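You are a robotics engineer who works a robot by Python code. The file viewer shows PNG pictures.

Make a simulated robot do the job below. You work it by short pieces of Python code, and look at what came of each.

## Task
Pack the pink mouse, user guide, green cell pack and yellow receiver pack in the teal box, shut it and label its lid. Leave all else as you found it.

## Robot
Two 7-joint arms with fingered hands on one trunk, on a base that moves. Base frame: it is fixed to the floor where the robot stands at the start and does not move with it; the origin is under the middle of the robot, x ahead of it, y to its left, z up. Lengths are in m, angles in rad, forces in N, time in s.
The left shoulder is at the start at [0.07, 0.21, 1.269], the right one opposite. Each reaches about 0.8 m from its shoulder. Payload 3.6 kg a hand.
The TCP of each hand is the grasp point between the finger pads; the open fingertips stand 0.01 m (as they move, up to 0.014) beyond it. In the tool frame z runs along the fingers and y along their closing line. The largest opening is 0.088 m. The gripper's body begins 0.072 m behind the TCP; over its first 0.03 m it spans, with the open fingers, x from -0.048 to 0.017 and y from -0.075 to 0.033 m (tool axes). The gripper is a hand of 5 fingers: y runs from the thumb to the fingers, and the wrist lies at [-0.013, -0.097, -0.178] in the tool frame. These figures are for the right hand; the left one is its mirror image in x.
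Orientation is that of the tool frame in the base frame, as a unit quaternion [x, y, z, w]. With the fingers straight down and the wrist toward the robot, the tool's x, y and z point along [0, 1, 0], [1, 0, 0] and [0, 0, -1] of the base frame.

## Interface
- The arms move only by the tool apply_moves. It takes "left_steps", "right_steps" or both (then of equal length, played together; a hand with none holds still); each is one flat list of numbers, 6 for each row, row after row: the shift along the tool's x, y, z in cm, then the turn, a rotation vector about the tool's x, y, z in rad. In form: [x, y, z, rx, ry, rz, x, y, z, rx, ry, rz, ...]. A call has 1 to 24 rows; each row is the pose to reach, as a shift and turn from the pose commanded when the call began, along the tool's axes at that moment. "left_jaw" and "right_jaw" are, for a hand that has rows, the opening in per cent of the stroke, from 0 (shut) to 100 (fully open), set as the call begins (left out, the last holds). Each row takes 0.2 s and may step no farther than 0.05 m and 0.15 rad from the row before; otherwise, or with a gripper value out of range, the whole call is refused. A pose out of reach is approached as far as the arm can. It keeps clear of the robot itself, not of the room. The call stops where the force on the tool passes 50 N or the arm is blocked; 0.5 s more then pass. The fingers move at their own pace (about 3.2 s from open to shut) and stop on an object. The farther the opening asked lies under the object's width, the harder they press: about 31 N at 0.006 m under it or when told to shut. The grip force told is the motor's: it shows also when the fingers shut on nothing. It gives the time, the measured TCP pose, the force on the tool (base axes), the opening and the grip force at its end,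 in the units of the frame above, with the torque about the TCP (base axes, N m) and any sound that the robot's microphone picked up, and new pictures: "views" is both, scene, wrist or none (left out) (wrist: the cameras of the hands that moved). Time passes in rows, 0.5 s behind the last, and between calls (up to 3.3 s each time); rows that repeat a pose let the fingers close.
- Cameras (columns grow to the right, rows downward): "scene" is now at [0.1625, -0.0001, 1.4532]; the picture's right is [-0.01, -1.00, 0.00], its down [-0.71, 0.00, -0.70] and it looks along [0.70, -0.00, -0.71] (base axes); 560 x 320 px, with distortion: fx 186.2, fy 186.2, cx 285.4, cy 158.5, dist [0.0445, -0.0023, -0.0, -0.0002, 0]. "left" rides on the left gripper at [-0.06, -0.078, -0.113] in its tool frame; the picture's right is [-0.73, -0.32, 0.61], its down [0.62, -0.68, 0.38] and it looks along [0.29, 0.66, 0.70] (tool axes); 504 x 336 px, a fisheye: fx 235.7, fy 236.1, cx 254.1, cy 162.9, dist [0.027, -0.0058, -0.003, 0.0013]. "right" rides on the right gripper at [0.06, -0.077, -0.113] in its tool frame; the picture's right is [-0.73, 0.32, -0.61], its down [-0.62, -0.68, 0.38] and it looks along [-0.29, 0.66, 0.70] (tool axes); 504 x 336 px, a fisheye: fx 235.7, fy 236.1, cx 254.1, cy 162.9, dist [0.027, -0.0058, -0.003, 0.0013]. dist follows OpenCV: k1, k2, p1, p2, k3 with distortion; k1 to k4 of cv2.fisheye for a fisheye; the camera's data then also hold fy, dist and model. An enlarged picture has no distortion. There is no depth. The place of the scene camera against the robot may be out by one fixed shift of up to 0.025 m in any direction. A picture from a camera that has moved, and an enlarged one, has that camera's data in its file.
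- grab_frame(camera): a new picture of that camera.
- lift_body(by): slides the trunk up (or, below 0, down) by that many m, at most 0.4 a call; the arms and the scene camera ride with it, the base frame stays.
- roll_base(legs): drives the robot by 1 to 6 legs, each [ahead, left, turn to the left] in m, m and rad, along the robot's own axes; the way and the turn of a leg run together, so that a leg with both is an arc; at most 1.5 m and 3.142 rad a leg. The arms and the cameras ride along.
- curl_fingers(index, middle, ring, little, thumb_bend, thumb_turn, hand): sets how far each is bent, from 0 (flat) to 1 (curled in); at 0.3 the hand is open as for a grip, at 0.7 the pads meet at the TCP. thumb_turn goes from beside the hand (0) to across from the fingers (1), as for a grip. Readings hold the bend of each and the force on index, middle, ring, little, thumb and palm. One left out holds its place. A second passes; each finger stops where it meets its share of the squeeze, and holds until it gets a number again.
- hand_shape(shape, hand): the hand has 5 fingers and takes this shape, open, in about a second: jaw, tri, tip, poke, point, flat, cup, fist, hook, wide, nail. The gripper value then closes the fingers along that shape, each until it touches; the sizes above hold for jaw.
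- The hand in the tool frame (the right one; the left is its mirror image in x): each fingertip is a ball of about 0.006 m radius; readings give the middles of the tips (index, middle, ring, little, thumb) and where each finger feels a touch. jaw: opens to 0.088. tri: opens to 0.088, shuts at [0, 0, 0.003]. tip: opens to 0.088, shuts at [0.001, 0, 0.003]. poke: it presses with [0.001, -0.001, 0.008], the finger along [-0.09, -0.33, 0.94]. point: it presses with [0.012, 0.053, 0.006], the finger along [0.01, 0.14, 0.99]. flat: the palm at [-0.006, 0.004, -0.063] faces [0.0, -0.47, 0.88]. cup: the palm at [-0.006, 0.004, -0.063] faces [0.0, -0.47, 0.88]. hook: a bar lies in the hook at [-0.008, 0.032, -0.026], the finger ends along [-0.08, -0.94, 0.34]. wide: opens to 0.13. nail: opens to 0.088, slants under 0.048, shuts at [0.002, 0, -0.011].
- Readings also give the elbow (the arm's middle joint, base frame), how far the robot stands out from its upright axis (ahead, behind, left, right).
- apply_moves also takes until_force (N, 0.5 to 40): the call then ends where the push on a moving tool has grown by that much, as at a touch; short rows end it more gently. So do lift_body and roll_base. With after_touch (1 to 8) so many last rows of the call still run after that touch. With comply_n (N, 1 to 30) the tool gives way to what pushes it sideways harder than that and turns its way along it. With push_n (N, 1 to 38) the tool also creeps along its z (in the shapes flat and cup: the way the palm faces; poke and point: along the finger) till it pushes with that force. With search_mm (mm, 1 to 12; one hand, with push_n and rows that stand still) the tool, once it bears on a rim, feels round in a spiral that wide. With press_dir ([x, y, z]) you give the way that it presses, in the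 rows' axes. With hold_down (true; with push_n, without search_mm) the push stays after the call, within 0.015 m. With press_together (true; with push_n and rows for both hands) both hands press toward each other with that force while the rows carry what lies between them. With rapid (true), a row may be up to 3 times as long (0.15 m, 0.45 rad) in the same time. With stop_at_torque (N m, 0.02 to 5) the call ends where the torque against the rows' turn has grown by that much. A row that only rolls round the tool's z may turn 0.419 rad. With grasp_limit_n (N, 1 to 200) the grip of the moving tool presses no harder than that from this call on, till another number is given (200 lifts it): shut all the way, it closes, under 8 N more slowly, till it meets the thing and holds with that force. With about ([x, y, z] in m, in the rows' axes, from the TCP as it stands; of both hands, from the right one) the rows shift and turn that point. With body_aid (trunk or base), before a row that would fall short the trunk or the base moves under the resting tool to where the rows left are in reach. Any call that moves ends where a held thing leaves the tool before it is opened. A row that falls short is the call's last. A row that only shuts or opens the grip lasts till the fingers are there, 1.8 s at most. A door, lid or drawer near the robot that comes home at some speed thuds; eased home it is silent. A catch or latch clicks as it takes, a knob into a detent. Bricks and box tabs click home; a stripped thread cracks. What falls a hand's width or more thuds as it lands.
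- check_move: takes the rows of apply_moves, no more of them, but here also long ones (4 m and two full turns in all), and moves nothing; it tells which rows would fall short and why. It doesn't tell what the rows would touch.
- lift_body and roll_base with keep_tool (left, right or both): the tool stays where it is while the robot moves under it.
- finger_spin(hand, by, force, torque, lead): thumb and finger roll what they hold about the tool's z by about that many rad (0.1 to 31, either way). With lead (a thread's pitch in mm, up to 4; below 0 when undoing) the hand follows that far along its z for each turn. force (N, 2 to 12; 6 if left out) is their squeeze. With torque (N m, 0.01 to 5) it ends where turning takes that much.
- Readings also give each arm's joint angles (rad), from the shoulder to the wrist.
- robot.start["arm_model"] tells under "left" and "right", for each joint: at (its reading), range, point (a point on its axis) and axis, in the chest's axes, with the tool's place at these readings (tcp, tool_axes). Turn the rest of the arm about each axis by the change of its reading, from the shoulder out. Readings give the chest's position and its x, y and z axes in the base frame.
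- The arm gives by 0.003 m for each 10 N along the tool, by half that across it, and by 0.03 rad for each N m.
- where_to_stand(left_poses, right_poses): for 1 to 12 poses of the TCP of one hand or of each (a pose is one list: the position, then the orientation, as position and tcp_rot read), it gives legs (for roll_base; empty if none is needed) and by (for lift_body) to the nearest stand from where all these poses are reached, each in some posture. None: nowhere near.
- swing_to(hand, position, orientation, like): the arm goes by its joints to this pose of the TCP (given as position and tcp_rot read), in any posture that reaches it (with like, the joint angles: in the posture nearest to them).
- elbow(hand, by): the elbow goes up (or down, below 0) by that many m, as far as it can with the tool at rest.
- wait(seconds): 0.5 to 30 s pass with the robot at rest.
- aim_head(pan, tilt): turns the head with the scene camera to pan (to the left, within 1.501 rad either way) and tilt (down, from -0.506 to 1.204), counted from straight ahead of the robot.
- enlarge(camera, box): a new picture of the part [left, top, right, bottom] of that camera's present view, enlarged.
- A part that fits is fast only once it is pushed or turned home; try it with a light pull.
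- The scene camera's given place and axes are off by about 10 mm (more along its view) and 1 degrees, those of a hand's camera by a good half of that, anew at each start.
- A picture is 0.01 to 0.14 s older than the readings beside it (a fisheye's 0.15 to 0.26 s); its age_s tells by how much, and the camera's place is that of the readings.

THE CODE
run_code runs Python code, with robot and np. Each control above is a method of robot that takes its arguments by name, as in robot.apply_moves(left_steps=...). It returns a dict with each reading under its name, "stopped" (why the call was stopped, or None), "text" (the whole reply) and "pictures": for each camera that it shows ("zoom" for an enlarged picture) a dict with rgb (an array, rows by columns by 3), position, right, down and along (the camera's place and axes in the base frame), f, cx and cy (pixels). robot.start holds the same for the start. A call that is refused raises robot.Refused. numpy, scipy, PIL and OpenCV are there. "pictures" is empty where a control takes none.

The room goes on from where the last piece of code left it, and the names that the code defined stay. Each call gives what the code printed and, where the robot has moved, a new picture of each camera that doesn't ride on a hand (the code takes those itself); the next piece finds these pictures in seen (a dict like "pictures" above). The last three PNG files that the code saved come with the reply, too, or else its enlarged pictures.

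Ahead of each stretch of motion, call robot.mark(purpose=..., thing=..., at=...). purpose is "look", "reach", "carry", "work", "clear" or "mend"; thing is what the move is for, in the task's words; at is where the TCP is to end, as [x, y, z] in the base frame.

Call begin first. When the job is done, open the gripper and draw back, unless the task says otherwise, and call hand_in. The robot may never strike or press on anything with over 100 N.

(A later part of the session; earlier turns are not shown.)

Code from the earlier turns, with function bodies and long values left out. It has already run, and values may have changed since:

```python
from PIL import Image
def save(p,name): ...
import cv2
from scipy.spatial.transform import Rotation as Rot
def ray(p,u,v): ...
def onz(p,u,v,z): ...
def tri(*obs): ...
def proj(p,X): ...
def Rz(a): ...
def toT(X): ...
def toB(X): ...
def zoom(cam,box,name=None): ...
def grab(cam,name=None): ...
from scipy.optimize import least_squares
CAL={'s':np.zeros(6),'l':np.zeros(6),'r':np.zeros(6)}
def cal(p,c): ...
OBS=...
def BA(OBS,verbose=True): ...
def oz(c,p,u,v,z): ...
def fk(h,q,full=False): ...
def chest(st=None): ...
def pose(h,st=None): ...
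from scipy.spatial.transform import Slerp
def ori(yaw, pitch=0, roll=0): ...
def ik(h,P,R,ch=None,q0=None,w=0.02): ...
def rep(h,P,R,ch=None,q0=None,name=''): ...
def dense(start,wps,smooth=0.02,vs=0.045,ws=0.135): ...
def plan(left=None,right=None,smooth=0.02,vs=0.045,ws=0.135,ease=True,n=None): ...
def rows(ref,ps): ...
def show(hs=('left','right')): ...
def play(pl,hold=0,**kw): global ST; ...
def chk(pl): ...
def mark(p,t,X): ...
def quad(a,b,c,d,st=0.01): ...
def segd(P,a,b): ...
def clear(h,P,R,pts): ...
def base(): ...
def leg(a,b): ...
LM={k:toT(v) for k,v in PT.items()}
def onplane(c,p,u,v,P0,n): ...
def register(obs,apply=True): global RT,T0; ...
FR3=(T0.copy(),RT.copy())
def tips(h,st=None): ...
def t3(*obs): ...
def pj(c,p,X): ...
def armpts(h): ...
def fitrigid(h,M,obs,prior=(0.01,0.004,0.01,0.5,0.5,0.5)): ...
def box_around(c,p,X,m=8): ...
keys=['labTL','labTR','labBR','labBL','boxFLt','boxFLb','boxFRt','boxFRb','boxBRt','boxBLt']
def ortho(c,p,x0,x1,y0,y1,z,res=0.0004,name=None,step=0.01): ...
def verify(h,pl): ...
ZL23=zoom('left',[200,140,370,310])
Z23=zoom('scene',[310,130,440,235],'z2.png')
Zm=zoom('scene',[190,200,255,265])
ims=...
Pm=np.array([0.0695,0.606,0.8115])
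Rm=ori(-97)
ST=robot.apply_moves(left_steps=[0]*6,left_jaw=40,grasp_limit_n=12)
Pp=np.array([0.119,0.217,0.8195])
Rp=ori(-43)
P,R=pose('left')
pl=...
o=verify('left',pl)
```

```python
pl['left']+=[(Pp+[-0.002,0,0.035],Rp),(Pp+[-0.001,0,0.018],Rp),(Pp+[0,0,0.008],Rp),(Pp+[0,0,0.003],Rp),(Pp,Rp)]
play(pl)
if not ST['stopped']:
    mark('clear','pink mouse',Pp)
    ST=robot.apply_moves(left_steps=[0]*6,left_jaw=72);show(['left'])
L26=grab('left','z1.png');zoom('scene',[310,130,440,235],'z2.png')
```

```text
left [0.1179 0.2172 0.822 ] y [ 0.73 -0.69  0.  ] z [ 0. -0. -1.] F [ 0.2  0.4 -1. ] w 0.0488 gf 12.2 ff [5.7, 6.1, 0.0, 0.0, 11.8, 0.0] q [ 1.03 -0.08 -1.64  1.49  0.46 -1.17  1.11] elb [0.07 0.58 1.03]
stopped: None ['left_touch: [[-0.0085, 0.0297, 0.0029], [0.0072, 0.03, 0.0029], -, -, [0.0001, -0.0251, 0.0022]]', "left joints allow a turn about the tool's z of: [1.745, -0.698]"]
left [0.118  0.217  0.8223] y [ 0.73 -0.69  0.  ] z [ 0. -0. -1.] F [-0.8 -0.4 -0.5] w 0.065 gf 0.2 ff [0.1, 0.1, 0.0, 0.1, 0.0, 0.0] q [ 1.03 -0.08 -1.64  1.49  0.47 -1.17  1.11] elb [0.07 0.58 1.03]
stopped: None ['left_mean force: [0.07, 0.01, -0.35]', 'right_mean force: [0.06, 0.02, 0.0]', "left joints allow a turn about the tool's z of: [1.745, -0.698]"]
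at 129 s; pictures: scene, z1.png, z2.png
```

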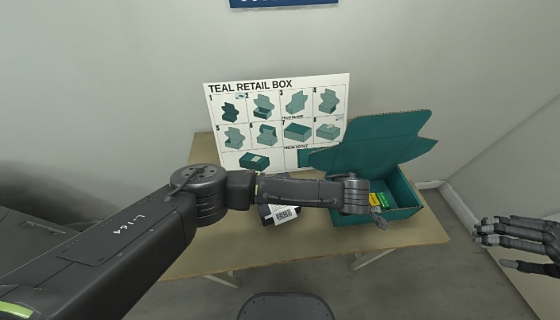

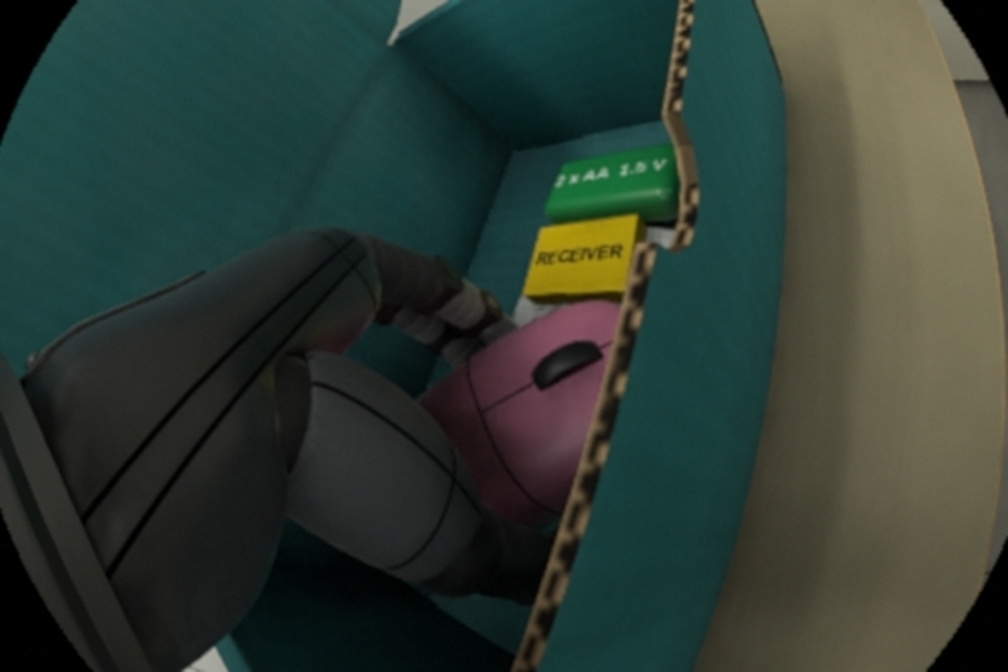

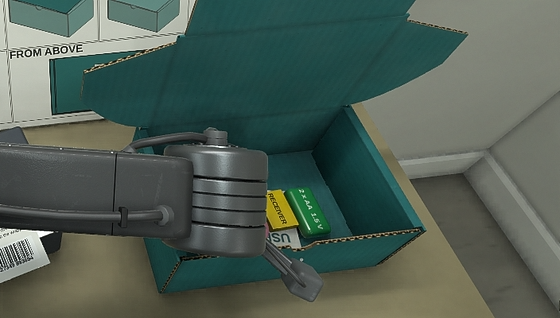

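```python
def hs(h,down=30,fwd=0,roll=0,yaw0=1.6):
    # handshake pose: z inward, tilted down; fwd turns z toward the far side; roll>0 tips the index side toward the robot (as the lid closes)
    s=1 if h=='right' else -1
    z=np.array([0,s,0.]);x=np.array([0,0,s*1.]);R=np.stack([x,np.cross(z,x),z],1)
    R=Rot.from_euler('x',-s*down,degrees=True).as_matrix()@R
    R=Rz(np.radians(-s*fwd))@R
    R=Rot.from_euler('y',-roll,degrees=True).as_matrix()@R
    return Rz(np.radians(yaw0))@R
print(hs('left').round(2),hs('right').round(2))
chD=(np.array([-.36,.17,1.19]),Rz(np.radians(1.6)))
rep('left',[0.15,0.34,0.96],hs('left'),chD);rep('left',[0.08,0.27,0.96],hs('left'),chD);rep('right',[0.155,0.03,0.96],hs('right'),chD);rep('right',[0.08,0.09,0.96],hs('right'),chD)
rep('left',[0.06,0.425,0.88],ori(16,65),chD,name='label');rep('right',[0.06,0.425,0.88],ori(16,65),chD,name='label')
mark('clear','pink mouse',[0.09,0.39,0.97])
pl=plan(left=[([0.116,0.217,0.86],None),([0.108,0.225,0.925],None),([0.09,0.39,0.97],hs('left',45,10))],smooth=0.008,vs=0.035);chk(pl);o=verify('left',pl)
```

```text
[[-0.01  1.    0.02]
 [ 0.5   0.03 -0.87]
 [-0.87  0.   -0.5 ]] [[-0.01  1.   -0.02]
 [ 0.5   0.03  0.87]
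 [ 0.87  0.   -0.5 ]]
 left [ 0.43  1.01 -0.63  1.9   1.53 -0.52  0.71] err 0.000 0.000 elb [-0.21  0.63  1.04] wr [0.05 0.5  1.04]
 left [ 0.66  1.14 -1.1   2.21  0.65 -0.35  1.69] err 0.000 0.000 elb [-0.2   0.65  1.08] wr [-0.02  0.43  1.04]
 right [ 0.2   0.25  0.15  1.91  1.1  -1.31  0.47] err 0.000 0.000 elb [-0.2  -0.12  0.91] wr [ 0.06 -0.13  1.04]
 right [-1.13  2.28  0.41  2.23  2.2   0.55  0.59] err 0.000 0.001 elb [-0.08 -0.26  1.26] wr [-0.01 -0.07  1.04]
label left [ 0.01  0.9  -1.02  2.05 -1.4  -1.39  1.93] err 0.000 0.000 elb [-0.29  0.61  0.98] wr [-0.14  0.38  0.87]
label right [ 0.05 -0.38 -1.01  1.15  1.07  0.85 -1.29] err 0.000 0.001 elb [-0.26  0.1   0.92] wr [-0.13  0.36  0.87]
left hand would fall short: row 12, 13 (row 12: joint 6, 7 at its end (1 is at the shoulder); short by 0.006 m and 0.052 rad; another posture of the arm reaches the last pose; with body_aid the robot looks for a place from which the rows are in reach)
left fingertips at the last pose, as now bent (base frame): [[0.864, 0.3, 0.971], [0.873, 0.306, 0.962], [0.882, 0.369, 0.987], [0.892, 0.376, 0.985], [0.822, 0.364, 0.967]]
[('wrist', 0.015, 0.021), ('wrist', 0.043, 0.023), ('wrist', 0.047, 0.027), ('wrist', 0.05, 0.03), ('wrist', 0.055, 0.031), ('wrist', 0.063, 0.034), ('wrist', 0.071, 0.037), ('wrist', 0.079, 0.038), ('wrist', 0.09, 0.039), ('wrist', 0.103, 0.041), ('wrist', 0.108, 0.051), ('wrist', 0.109, 0.068), ('wrist', 0.109, 0.077)]
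at 129 s; pictures: scene
```

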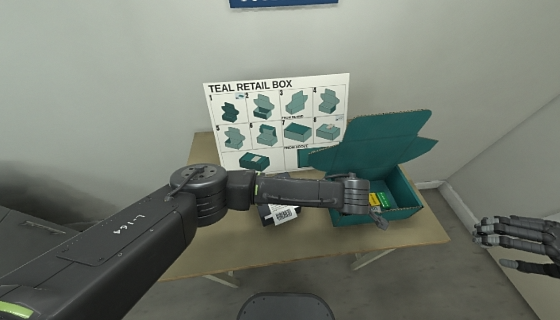

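```python
Rmid=Slerp([0,1],Rot.from_matrix([pose('left')[1],hs('left',35)]))(0.35).as_matrix()
pl=plan(left=[([0.116,0.217,0.86],None),([0.108,0.225,0.925],None),([0.095,0.31,0.96],Rmid)],smooth=0.008,vs=0.035);chk(pl)
mark('clear','pink mouse',[0.095,0.31,0.96]);play(pl)
Z27=zoom('scene',[310,130,440,235],'z2.png')
mark('reach','wings of the teal box lid',[0.15,0.34,0.96])
ST=robot.roll_base(legs=[leg(base(),[-.385,.17,np.radians(1.6)])],keep_tool='left');show();print(base())
S28=ST['pictures']['scene']
Z28=zoom('scene',box_around('s',S28,[LM[k] for k in keys]),'z3.png');print({k:pj('s',Z28,LM[k])[0].round() for k in keys})
```

```text
every row is in reach
left fingertips at the last pose, as now bent (base frame): [[0.768, 0.257, 0.961], [0.783, 0.257, 0.957], [0.814, 0.303, 0.996], [0.825, 0.303, 0.999], [0.778, 0.334, 0.953]]
left [0.0944 0.3102 0.959 ] y [ 0.88 -0.46  0.09] z [-0.08 -0.33 -0.94] F [ 0.4  0.2 -0.1] w 0.0651 gf 0.1 ff [0.0, 0.1, 0.0, 0.0, 0.1, 0.0] q [ 1.42  0.31 -1.7   2.19  0.58 -1.24  1.79] elb [0.13 0.7  1.14]
stopped: None ["left joints allow a turn about the tool's z of: [3.491, -2.094]"]
left [0.0945 0.3096 0.959 ] y [ 0.88 -0.46  0.09] z [-0.08 -0.33 -0.94] F [-0.9  0.3 -0.5] w 0.0651 gf 0.0 ff [0.0, 0.0, 0.1, 0.0, 0.0, 0.0] q [ 1.66  1.06 -1.93  2.06  1.3  -0.52  0.72] elb [-0.15  0.64  1.19]
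right [-0.1181 -0.1851  0.9785] y [0.42 0.76 0.5 ] z [ 0.24  0.43 -0.87] F [ 0.4 -0.1  0.1] w 0.052 gf 0.0 ff [0.0, 0.1, 0.1, 0.0, 0.0, 0.1] q [-0.99  0.73  1.04  2.12  2.27 -1.32 -1.32] elb [-0.47 -0.27  1.06]
stopped: None []
[-0.3846  0.1693  0.0272]
{'labTL': array([ 40., 110.]), 'labTR': array([112.,  99.]), 'labBR': array([113., 187.]), 'labBL': array([ 33., 202.]), 'boxFLt': array([241., 200.]), 'boxFLb': array([259., 250.]), 'boxFRt': array([532., 204.]), 'boxFRb': array([517., 254.]), 'boxBRt': array([515.,  70.]), 'boxBLt': array([264.,  67.])}
at 138 s; pictures: scene, z2.png, z3.png
```

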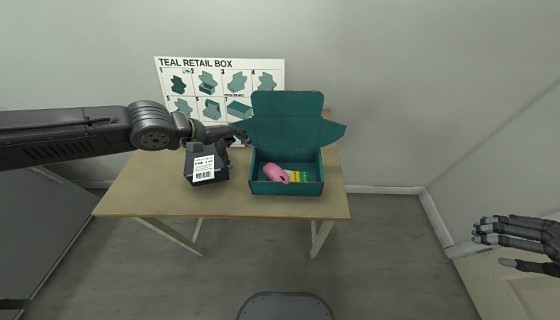

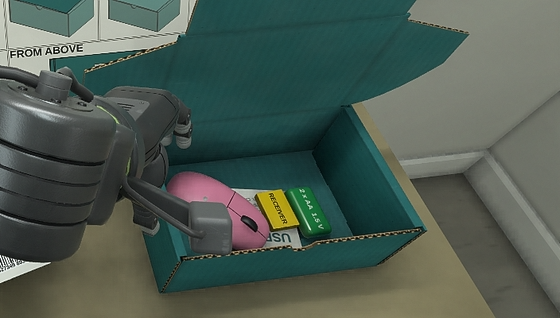

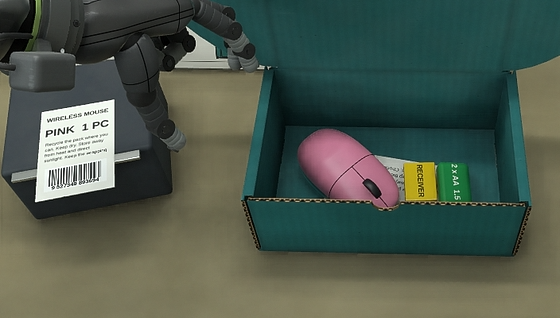

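```python
register([('labTL','s',Z28,43,110),('labTR','s',Z28,115,99),('labBR','s',Z28,116,187),('labBL','s',Z28,35,201),('boxFLt','s',Z28,242,199),('boxFLb','s',Z28,260,251),('boxFRt','s',Z28,532,205),('boxFRb','s',Z28,516,257),('boxBRt','s',Z28,516,70),('boxBLt','s',Z28,265,67)])
BX=dict(x=0.1848,y=0.1835,z=0.887,yaw=1.65,th=1.0,L=0.,R=0.,f=1.0)
HW=0.0975;LL=0.131;FL=0.08
def bw(p,b=None):
    b=b or BX;return np.array(p,float)@Rz(np.radians(b['yaw'])).T+[b['x'],b['y'],b['z']]
def un(th):
    t=np.radians(th);return np.array([-np.sin(t),0,np.cos(t)]),np.array([-np.cos(t),0,-np.sin(t)])
EY=np.array([0,1.,0])
def lidp(s,y,off=0,b=None):
    b=b or BX;u,n=un(b['th']);return bw(s*u+y*EY-off*n,b)
def wingp(side,w,s,off=0,b=None):
    b=b or BX;u,n=un(b['th']);sg=1 if side=='L' else -1;f=np.radians(b[side])
    d=sg*np.cos(f)*EY+np.sin(f)*n;o=sg*np.sin(f)*EY-np.cos(f)*n
    return bw(s*u+sg*HW*EY+w*d+off*o,b)
def flapp(w,y,off=0,b=None):
    b=b or BX;u,n=un(b['th']);u2,n2=un(b['th']+b['f']);return bw(LL*u+w*u2+y*EY-off*n2,b)
WS=[(0,0.002),(.013,.002),(.046,.018),(.071,.058),(.071,.102),(0,.128)]
def outl(b=None):
    b=b or BX
    o=[bw([[0.002,.11,0],[-.132,.11,0],[-.132,-.11,0],[0.002,-.11,0]],b),bw([[-.132,.11,0],[-.132,.11,-.085],[-.132,-.11,-.085],[-.132,-.11,0]],b)]
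    o.append(np.array([lidp(s,y,0,b) for s,y in [(0,HW),(LL,HW),(LL,-HW),(0,-HW),(0,HW)]]))
    for sd in 'LR': o.append(np.array([wingp(sd,w,s,0,b) for w,s in WS]))
    o.append(np.array([flapp(w,y,0,b) for w,y in [(0,.095),(.066,.089),(.08,.075),(.08,-.075),(.066,-.089),(0,-.095)]]))
    return o
def overlay(c,p,name=None,b=None,k=2,pts=None):
    im=cv2.resize(p['rgb'],None,fx=k,fy=k,interpolation=cv2.INTER_CUBIC)
    im=(255*(im/255.)**0.75).astype(np.uint8)
    for l in outl(b):
        d=np.vstack([np.linspace(l[i],l[i+1],8) for i in range(len(l)-1)])
        cv2.polylines(im,[np.clip(pj(c,p,d)*k,-1e4,1e4).astype(np.int32)],False,(255,60,60),1,cv2.LINE_AA)
    if pts is not None:
        for u in pj(c,p,pts)*k: cv2.circle(im,tuple(int(x) for x in u),3,(255,255,0),-1)
    if name: Image.fromarray(im).save(name)
    return im
Z29=zoom('scene',[215,85,360,200]);overlay('s',Z29,'z1.png',pts=tips('left'));L29=grab('left');overlay('l',L29,'z2.png',pts=tips('left'));R29=grab('right');overlay('r',R29,'z3.png',pts=tips('left'));
```

```text
shift [-0.0013 -0.0008 -0.0042] res [-0.8 -0.5 -0.8 -0.4 -0.7 -0.3 -0.4  0.3 -0.   0.4  0.  -0.3  0.6  0.1  1.  -1.   0.7  0.6  0.4 -0.2]
at 138 s; pictures: z1.png, z2.png, z3.png
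```

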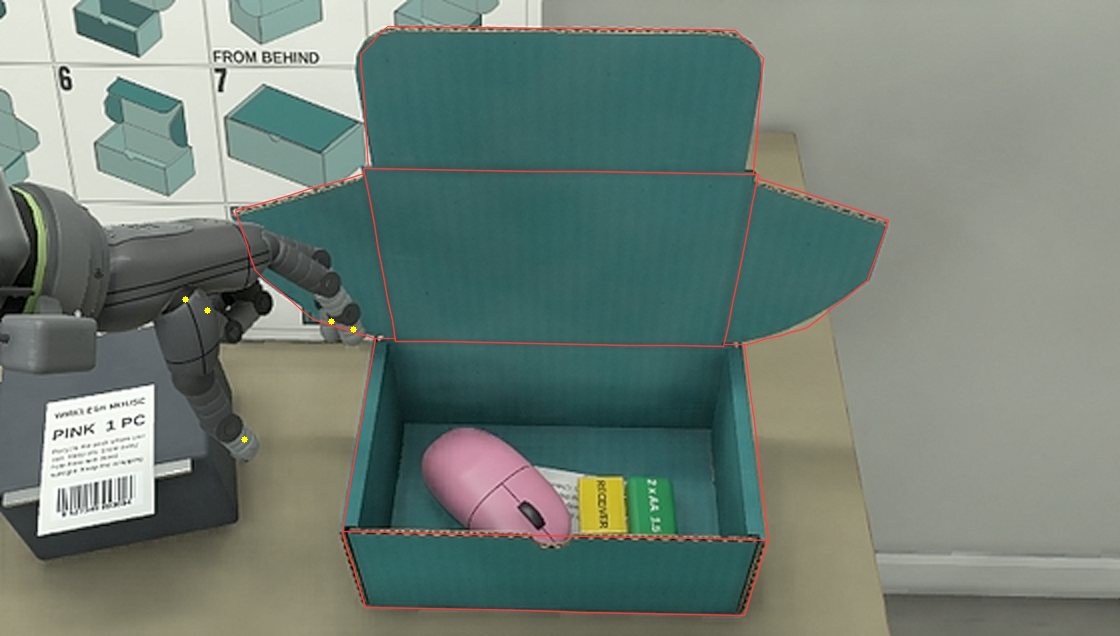

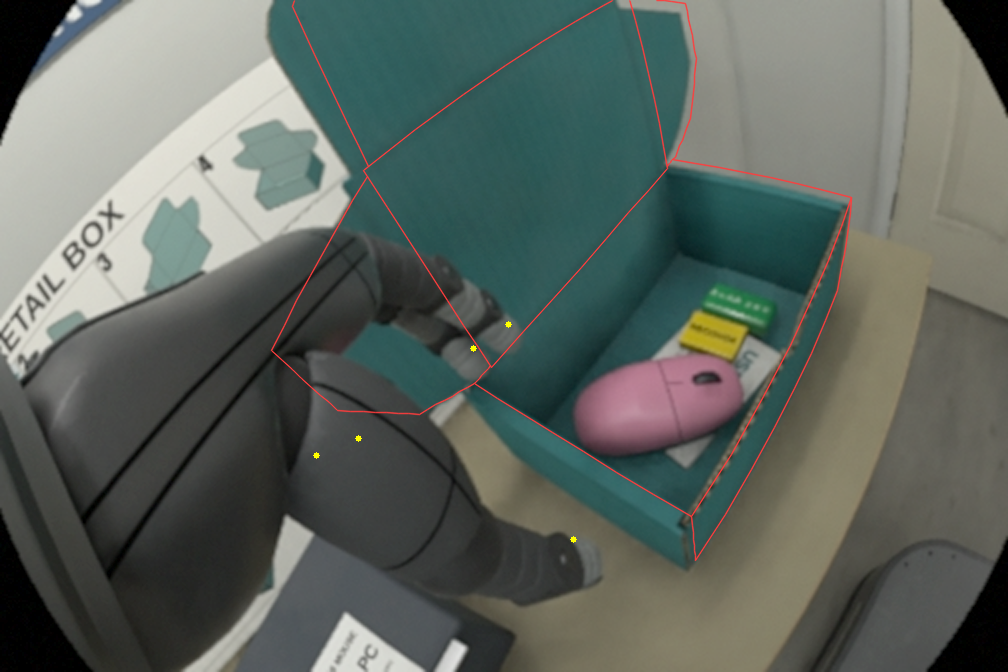

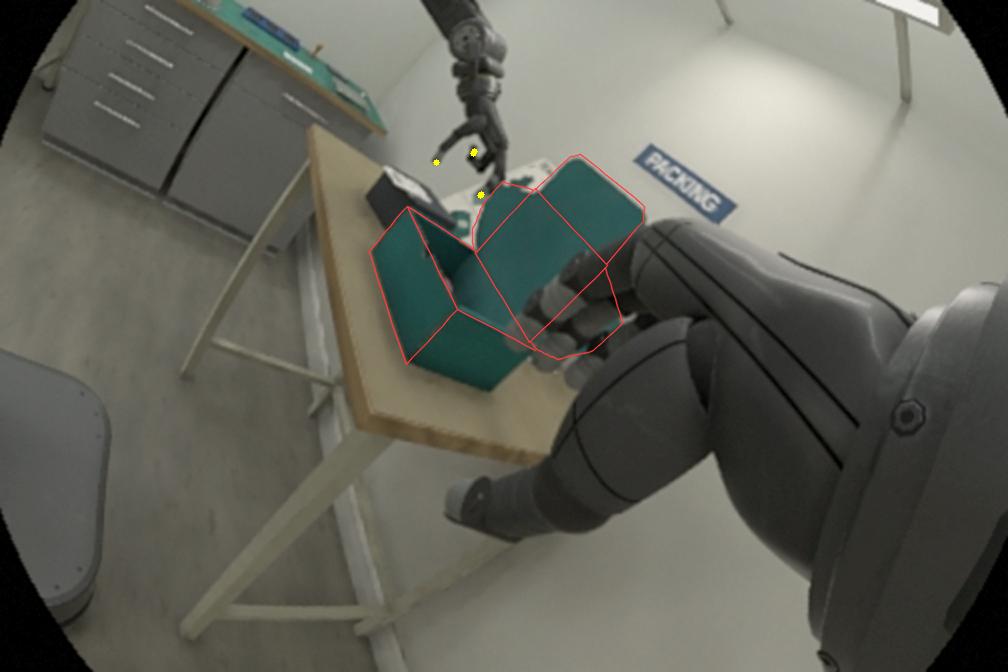

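```python
kn=[(p,u,v,FR3[1]@LM[n]+FR3[0]) for n in OBS for c,p,u,v in OBS[n] if c=='l']
kn+=[(L29,u/2,v/2,toB(X)) for u,v,X in [(678,524,LM['boxFLt']),(687,570,LM['boxFLb']),(851,205,LM['boxFRt']),(671,163,LM['boxBRt']),(466,393,LM['boxBLt']),(349,181,LM['lidL']),(682,13,wingp('R',.071,.102))]]*3
f=lambda c:np.r_[np.concatenate([(proj(cal(p,c),X)[0]-[u,v])/np.hypot(1.2,p['f']*0.002) for p,u,v,X in kn]),c/np.array([.004]*3+[.008]*3)]
s=least_squares(f,CAL['l'],x_scale=0.01,loss='soft_l1');print(CAL['l'],s.x,np.abs(s.fun).mean());CAL['l']=s.x
SD_={'left':'L','right':'R'}
def tcp_for(X,R,tip=(0,0.0495,0.003)): return np.array(X)-R@np.array(tip)
RH={h:hs(h,32) for h in SD_}
W={h:[(tcp_for(wingp(SD_[h],w,s,off),RH[h]),RH[h]) for w,s,off in [(0.105,0.085,-0.012),(0.10,0.082,0.018),(0.056,0.074,0.016)]] for h in SD_}
pl=plan(left=W['left'],right=W['right'],smooth=0.008,vs=0.035);chk(pl);print(len(pl['left']))
for h in SD_: print(np.array([P+R@[0,.05,.003] for P,R in pl[h]]).round(3).tolist())
```

```text
[-0.0019 -0.0015  0.0051  0.0026 -0.0048 -0.003 ] [ 0.0048 -0.0083  0.0018 -0.0065 -0.0203  0.0046] 1.5242955838215444
every row is in reach
left fingertips at the last pose, as now bent (base frame): [[0.835, 0.224, 0.968], [0.842, 0.228, 0.955], [0.866, 0.29, 0.969], [0.875, 0.295, 0.964], [0.804, 0.295, 0.961]]
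right fingertips at the last pose, as now bent (base frame): [[0.567, 0.092, 0.966], [0.561, 0.088, 0.954], [0.552, 0.084, 0.943], [0.539, 0.075, 0.938], [0.534, 0.148, 0.962]]
13
[[0.141, 0.293, 0.962], [0.144, 0.304, 0.964], [0.148, 0.315, 0.965], [0.151, 0.326, 0.967], [0.154, 0.337, 0.968], [0.157, 0.349, 0.969], [0.16, 0.36, 0.97], [0.163, 0.371, 0.971], [0.166, 0.382, 0.972], [0.182, 0.383, 0.97], [0.196, 0.371, 0.967], [0.196, 0.348, 0.963], [0.196, 0.337, 0.961]]
[[-0.079, -0.138, 1.001], [-0.048, -0.124, 1.0], [-0.019, -0.112, 0.998], [0.009, -0.099, 0.996], [0.037, -0.086, 0.994], [0.066, -0.073, 0.99], [0.093, -0.061, 0.987], [0.119, -0.048, 0.983], [0.145, -0.036, 0.978], [0.172, -0.023, 0.973], [0.201, -0.013, 0.97], [0.206, 0.015, 0.964], [0.204, 0.031, 0.961]]
at 138 s; pictures: scene
```

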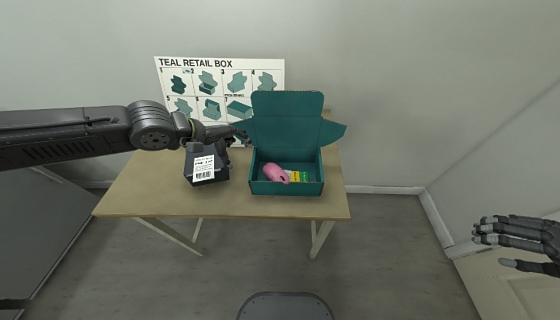

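```python
CAL['l']=(CAL['l']+np.array([-0.0019,-0.0015,0.0051,0.0026,-0.0048,-0.003]))/2
W={h:[(tcp_for(wingp(SD_[h],w,s,off),RH[h]),RH[h]) for w,s,off in [(0.105,0.085,-0.024),(0.102,0.082,0.018),(0.057,0.074,0.016)]] for h in SD_}
mark('reach','wings of the teal box lid',W['right'][-1][0])
ST=robot.hand_shape(shape='tri',hand='right')
pl=plan(left=W['left'],right=W['right'],smooth=0.008,vs=0.035)
play(pl,left_jaw=100,right_jaw=100,grasp_limit_n=200)
def look(box=[215,85,360,200],ov=True):
    global ZS,LP,RP
    ZS=zoom('scene',box);LP=grab('left');RP=grab('right');redraw(ov)
def redraw(ov=True):
    t=np.vstack([tips('left')[[0,1,4]],tips('right')[[0,1,4]]])
    b=BX if ov else dict(BX,z=-50)
    overlay('s',ZS,'z1.png',b,pts=t);overlay('l',LP,'z2.png',b);overlay('r',RP,'z3.png',b)
look();print(tips('left'),tips('right'))
```

```text
left [0.1442 0.3397 0.9619] y [ 1.    0.03 -0.  ] z [ 0.02 -0.85 -0.53] F [-0.   0.1 -0.4] w 0.0827 gf 0.1 ff [0.7, 0.1, 0.0, 0.1, 0.0, 0.1] q [ 1.39  1.14 -1.8   1.86  2.17 -0.11  0.38] elb [-0.18  0.65  1.16]
right [0.1555 0.025  0.9625] y [ 1.    0.03 -0.  ] z [-0.03  0.85 -0.53] F [ 0.4  0.6 -0.2] w 0.0809 gf 0.0 ff [0.0, 0.0, 0.0, 0.0, 0.0, 0.0] q [ 0.54  1.01 -0.71  1.85  1.53 -0.53  0.73] elb [-0.19 -0.29  1.05]
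stopped: None ['left_touch: [[-0.0069, 0.0339, -0.0237], -, -, -, -]', "left joints allow a turn about the tool's z of: [0.0, 0.0]", "right joints allow a turn about the tool's z of: [2.269, 0.0]"]
[[0.1962 0.3361 0.9665]
 [0.1931 0.3417 0.9543]
 [0.1371 0.3891 0.9686]
 [0.1362 0.3999 0.9628]
 [0.0949 0.3378 0.9619]] [[ 0.2043  0.0316  0.9673]
 [ 0.2049  0.0255  0.9544]
 [ 0.1509 -0.0258  0.9688]
 [ 0.1504 -0.0356  0.9634]
 [ 0.1051  0.0248  0.9612]]
at 144 s; pictures: scene, z1.png, z2.png, z3.png
```

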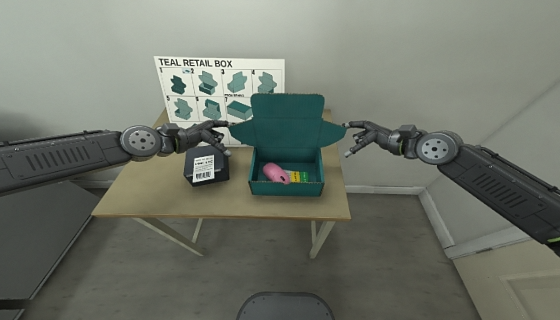

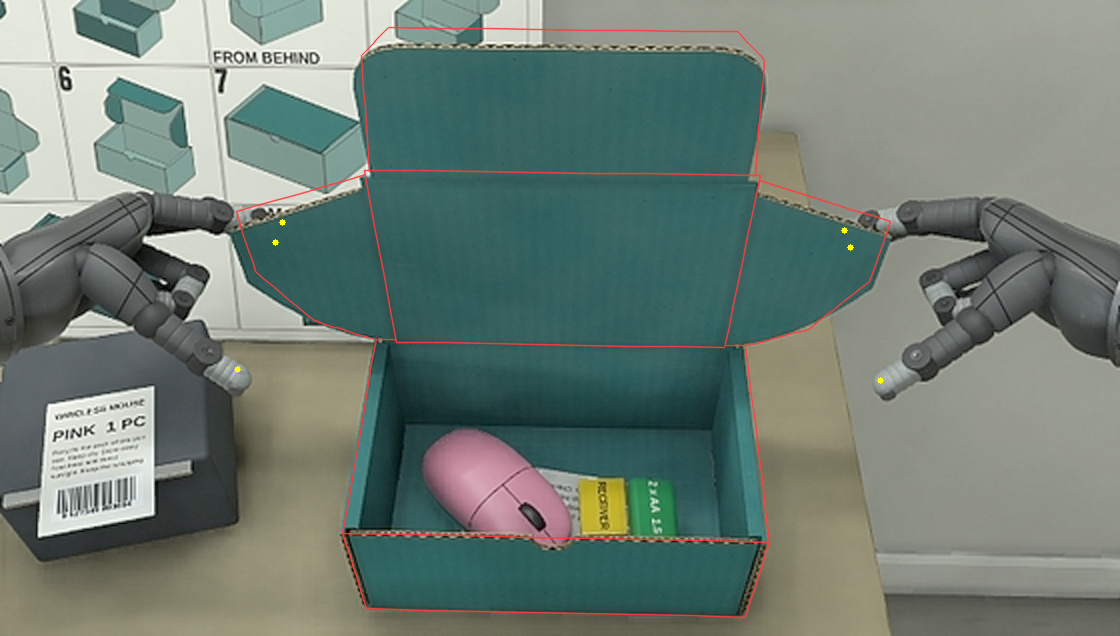

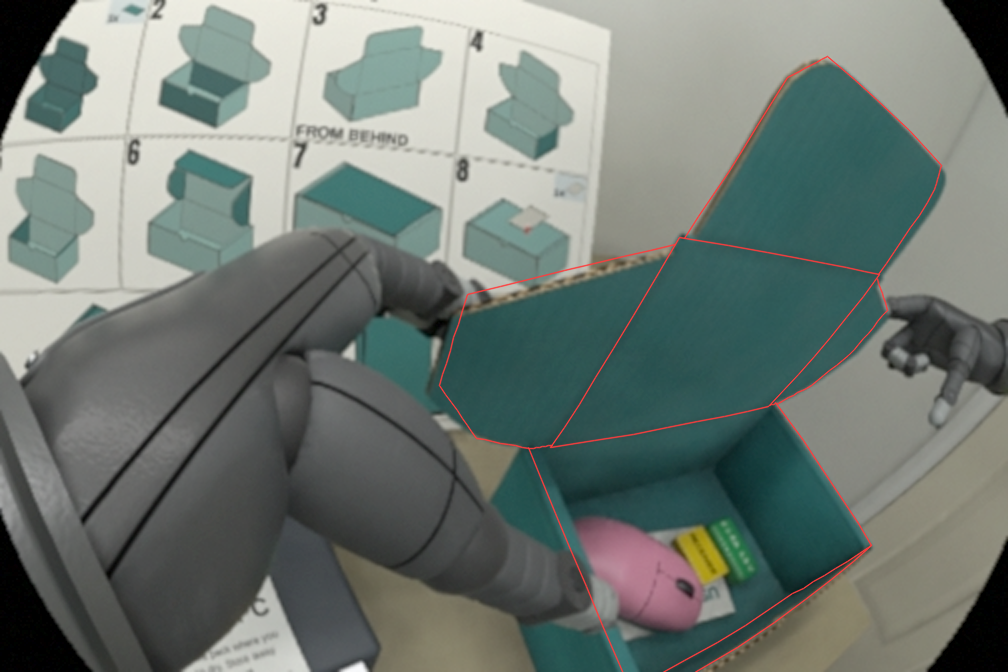

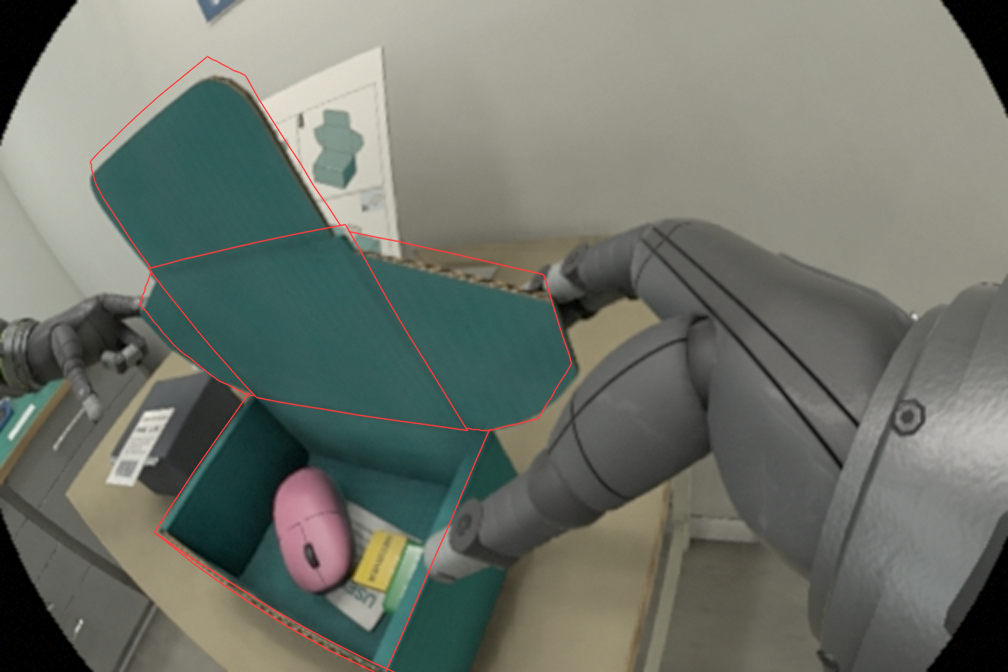

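```python
def wpose(h,phi,th=None,w=0.057,s=0.055,off=0.007,R=None):
    b=dict(BX);b[SD_[h]]=phi
    if th is not None: b['th']=th
    R=RH[h] if R is None else R
    return (tcp_for(wingp(SD_[h],w,s,off,b),R),R)
BX['th']=2.5
pr=[wpose('right',0,s=0.06,off=0.016)]+[wpose('right',p) for p in (3,12,21,30,39,48)]
pl_=[wpose('left',0,s=s,off=0.02) for s in (0.068,0.06,0.056,0.055,0.055,0.055,0.055)]
mark('work','right wing of the teal box lid',pr[-1][0])
play({'left':pl_,'right':pr});BX['R']=48;look()
```

```text
left [0.149  0.3377 0.9446] y [ 1.    0.03 -0.  ] z [ 0.02 -0.85 -0.53] F [-0.2  0.1  0.2] w 0.0806 gf 0.1 ff [0.2, 0.0, 0.1, 0.0, 0.0, 0.1] q [ 1.27  1.12 -1.7   1.81  2.2  -0.13  0.31] elb [-0.18  0.65  1.14]
right [0.0985 0.038  0.9418] y [ 1.    0.03 -0.  ] z [-0.02  0.85 -0.53] F [0.4 0.  0.1] w 0.0806 gf 0.0 ff [0.8, 0.0, 0.0, 0.0, 0.0, 0.0] q [ 0.37  1.11 -0.7   2.04  1.32 -0.41  0.92] elb [-0.22 -0.3   1.05]
stopped: None ['right_touch: [[0.0075, 0.0375, 0.0044], -, -, -, -]', "left joints allow a turn about the tool's z of: [0.0, 0.0]", "right joints allow a turn about the tool's z of: [2.618, 0.0]"]
at 146 s; pictures: scene, z1.png, z2.png, z3.png
```

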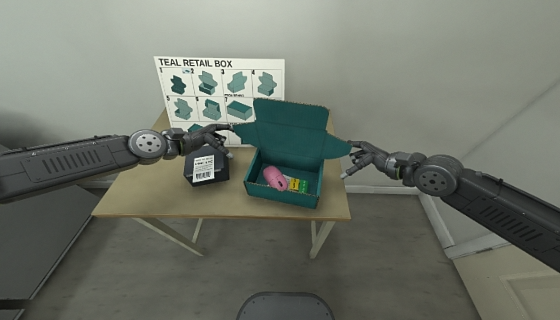

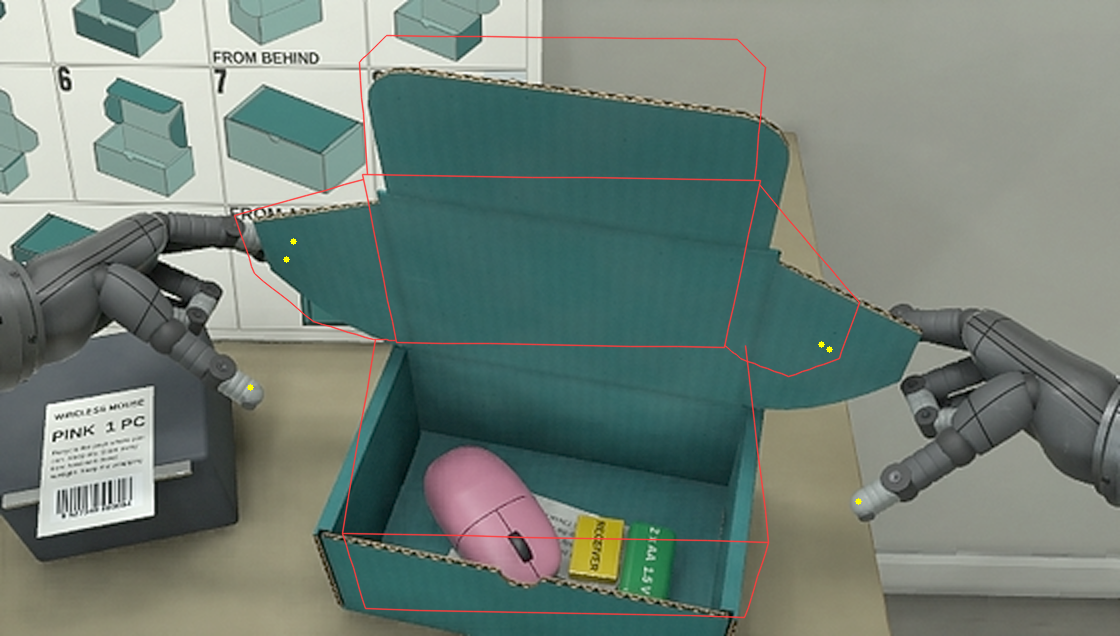

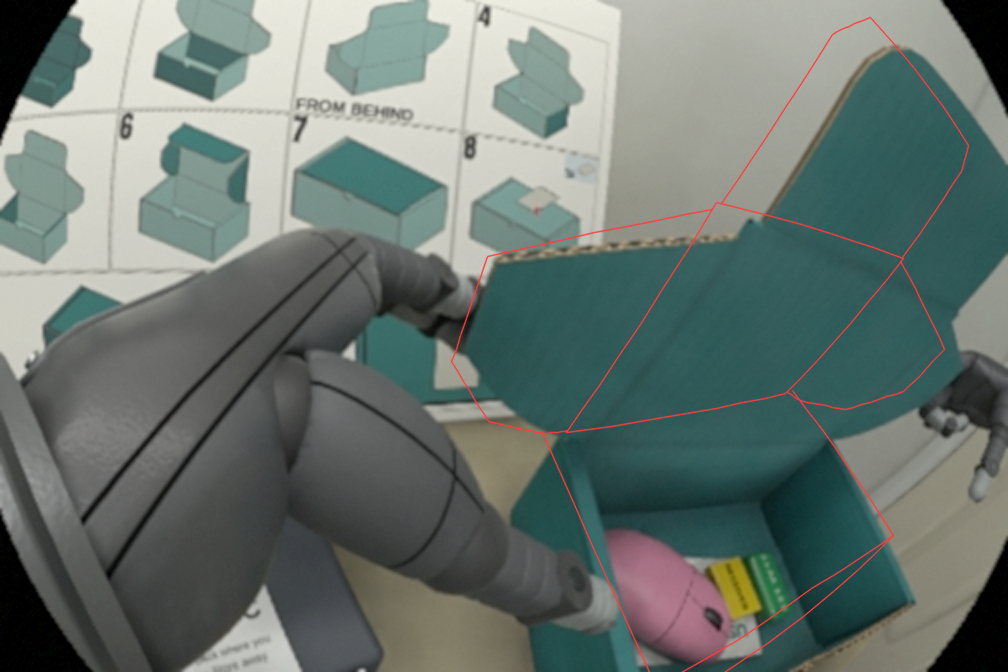

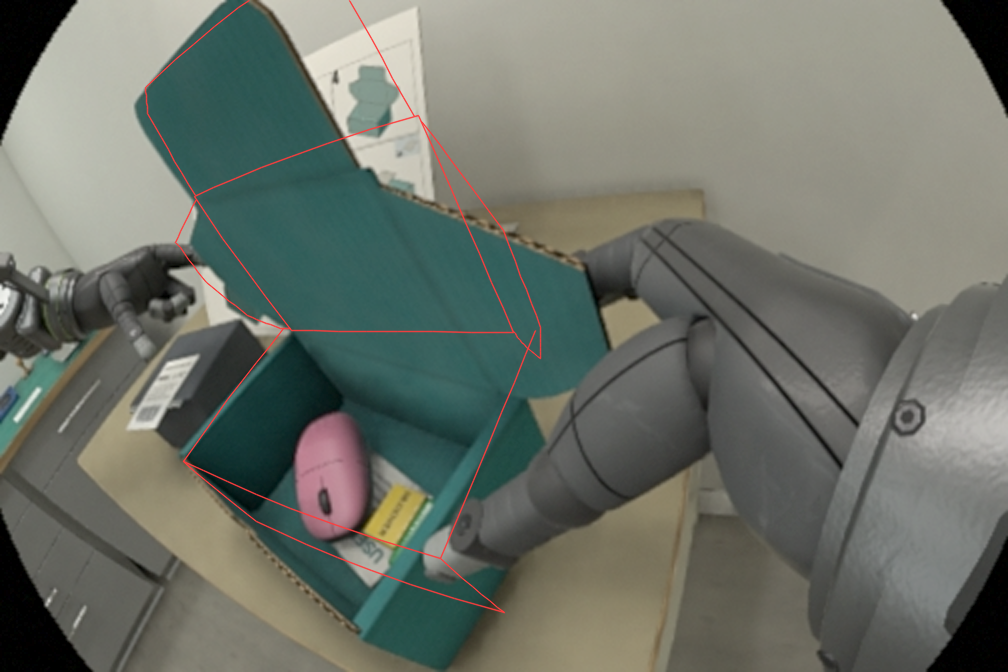

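```python
FE={'FLt':lambda b:bw([-.1325,.11,0],b),'FRt':lambda b:bw([-.1325,-.11,0],b),'FLb':lambda b:bw([-.1325,.11,-.085],b),'FRb':lambda b:bw([-.1325,-.11,-.085],b),
'BLt':lambda b:bw([0.001,.11,0],b),'BRt':lambda b:bw([0.001,-.11,0],b),'BLb':lambda b:bw([0.001,.11,-.085],b),'BRb':lambda b:bw([0.001,-.11,-.085],b),
'lidL':lambda b:lidp(LL,HW,0,b),'lidR':lambda b:lidp(LL,-HW,0,b),
'wLt':lambda b:wingp('L',.071,.102,0,b),'wRt':lambda b:wingp('R',.071,.102,0,b),'wLb':lambda b:wingp('L',.071,.058,0,b),'wRb':lambda b:wingp('R',.071,.058,0,b),
'fL':lambda b:flapp(.08,.075,0,b),'fR':lambda b:flapp(.08,-.075,0,b),'fM':lambda b:flapp(.08,0,0,b),
'nL':lambda b:bw([-.131,.0115,0],b),'nR':lambda b:bw([-.131,-.0115,0],b)}
def fitbox(obs,free=('x','y','yaw','th','L','R','f')):
    pic={'s':ZS,'l':LP,'r':RP}
    def f(x):
        b=dict(BX);b.update(zip(free,x))
        return np.r_[np.concatenate([(pj(c,pic[c],FE[n](b))[0]-[u/2,v/2])/(1.5 if c=='s' else 3.5) for n,c,u,v in obs]),[(xi-BX[k])*(1 if k in 'xy' else 0.005) for k,xi in zip(free,x)]]
    s=least_squares(f,[BX[k] for k in free],x_scale=[0.01 if k in ('x','y') else 3 for k in free],loss='soft_l1');BX.update(zip(free,map(float,s.x)));print({k:round(v,4) for k,v in BX.items()},s.fun[:2*len(obs)].round(1))
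BX['R']=5
fitbox([('FLt','s',316,531),('FRt','s',738,617),('FLb','s',341,606),('BLt','s',393,346),('BRt','s',763,409),('lidL','s',378,191),('lidR','s',780,252),('wLt','s',256,218),('wRt','s',922,329),('wRb','s',897,381),('fM','s',580,91),('wLt','l',497,260),('lidL','l',745,222),('FRt','l',915,603),('wRt','r',583,267),('lidR','r',373,170),('FLt','r',180,452),('FRb','r',441,670)])
print(tips('left')[[0,1,4]],wingp('L',.071,.06),tips('right')[[0,1,4]],wingp('R',.071,.06))
```

```text
{'x': 0.1618, 'y': 0.1732, 'z': 0.887, 'yaw': -9.9825, 'th': 5.6101, 'L': 4.0572, 'R': 6.4154, 'f': 2.0332} [-0.6 -0.   0.2  0.4 -0.   0.2  0.8 -1.2  1.1 -0.4  0.2 -0.3  0.6  0.1 -0.4 -0.4 -0.3 -0.  -0.1  0.  -2.7 -0.3  3.2  0.1  1.1  0.4 -0.1 -0.7 -2.2
 -1.8 -1.2 -0.6 -0.6  0.5  0.7  0.6]
[[0.1993 0.3341 0.9493]
 [0.1978 0.3398 0.937 ]
 [0.0982 0.3355 0.9442]] [0.1803 0.3408 0.9462] [[0.142  0.0453 0.9445]
 [0.1479 0.0384 0.9338]
 [0.0481 0.0377 0.9405]] [0.1191 0.01   0.9459]
at 146 s; pictures: none, as the robot has not moved
```

```python
def wallpose(h,tt,tm,xc=-0.077,down=72,dz=0.0):
    sg=1 if h=='left' else -1
    R=hs(h,down,yaw0=BX['yaw']);tt=np.array(tt);tm=np.array(tm)
    d=R@(tm-tt);d/=np.linalg.norm(d);e=Rz(np.radians(BX['yaw']))@[1,0,0]
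    ax=np.cross(d,e);R=Rot.from_rotvec(ax/np.linalg.norm(ax)*np.arcsin(np.linalg.norm(ax))).as_matrix()@R
    return (bw([xc,sg*0.1045,0.006+dz])-R@((tt+tm)/2),R)
Pw,Rw=wallpose('left',[0,-.0385,.003],[.007,.0385,.003],dz=0.014)
P,R=pose('left')
pl=plan(left=[(P+[0.003,0.033,0.012],R),(P+[-0.045,0.035,0.008],hs('left',45,yaw0=-4)),(Pw+[0,0.005,0.012],Rw),(Pw,Rw)],smooth=0.005,vs=0.022,ws=0.13);chk(pl)
mark('reach','left wall of the teal box',Pw-[0,0,.014]);play(pl,left_jaw=74);look([215,95,365,215]);print(ST['left_fingertips'])
```

```text
every row is in reach
left fingertips at the last pose, as now bent (base frame): [[0.763, 0.226, 0.913], [0.776, 0.23, 0.908], [0.793, 0.29, 0.948], [0.804, 0.293, 0.951], [0.751, 0.327, 0.909]]
left [0.105  0.2873 0.9107] y [ 0.97 -0.26  0.03] z [-0.05 -0.3  -0.95] F [ 0.9 -0.1 -0.2] w 0.0637 gf 0.1 ff [0.0, 0.0, 0.1, 0.0, 0.0, 0.0] q [ 1.57  0.91 -1.96  2.05  0.81 -0.64  1.34] elb [-0.12  0.61  1.18]
stopped: None ['right_touch: [[0.0083, 0.0259, -0.0408], -, -, -, -]', "left joints allow a turn about the tool's z of: [0.349, -2.618]"]
[[-0.0076, 0.0381, 0.0024], [0.0077, 0.0392, 0.0025], [0.0211, -0.0057, -0.0467], [0.0298, -0.007, -0.0519], [0.0004, -0.0386, 0.0023]]
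at 151 s; pictures: scene, z1.png, z2.png, z3.png
```

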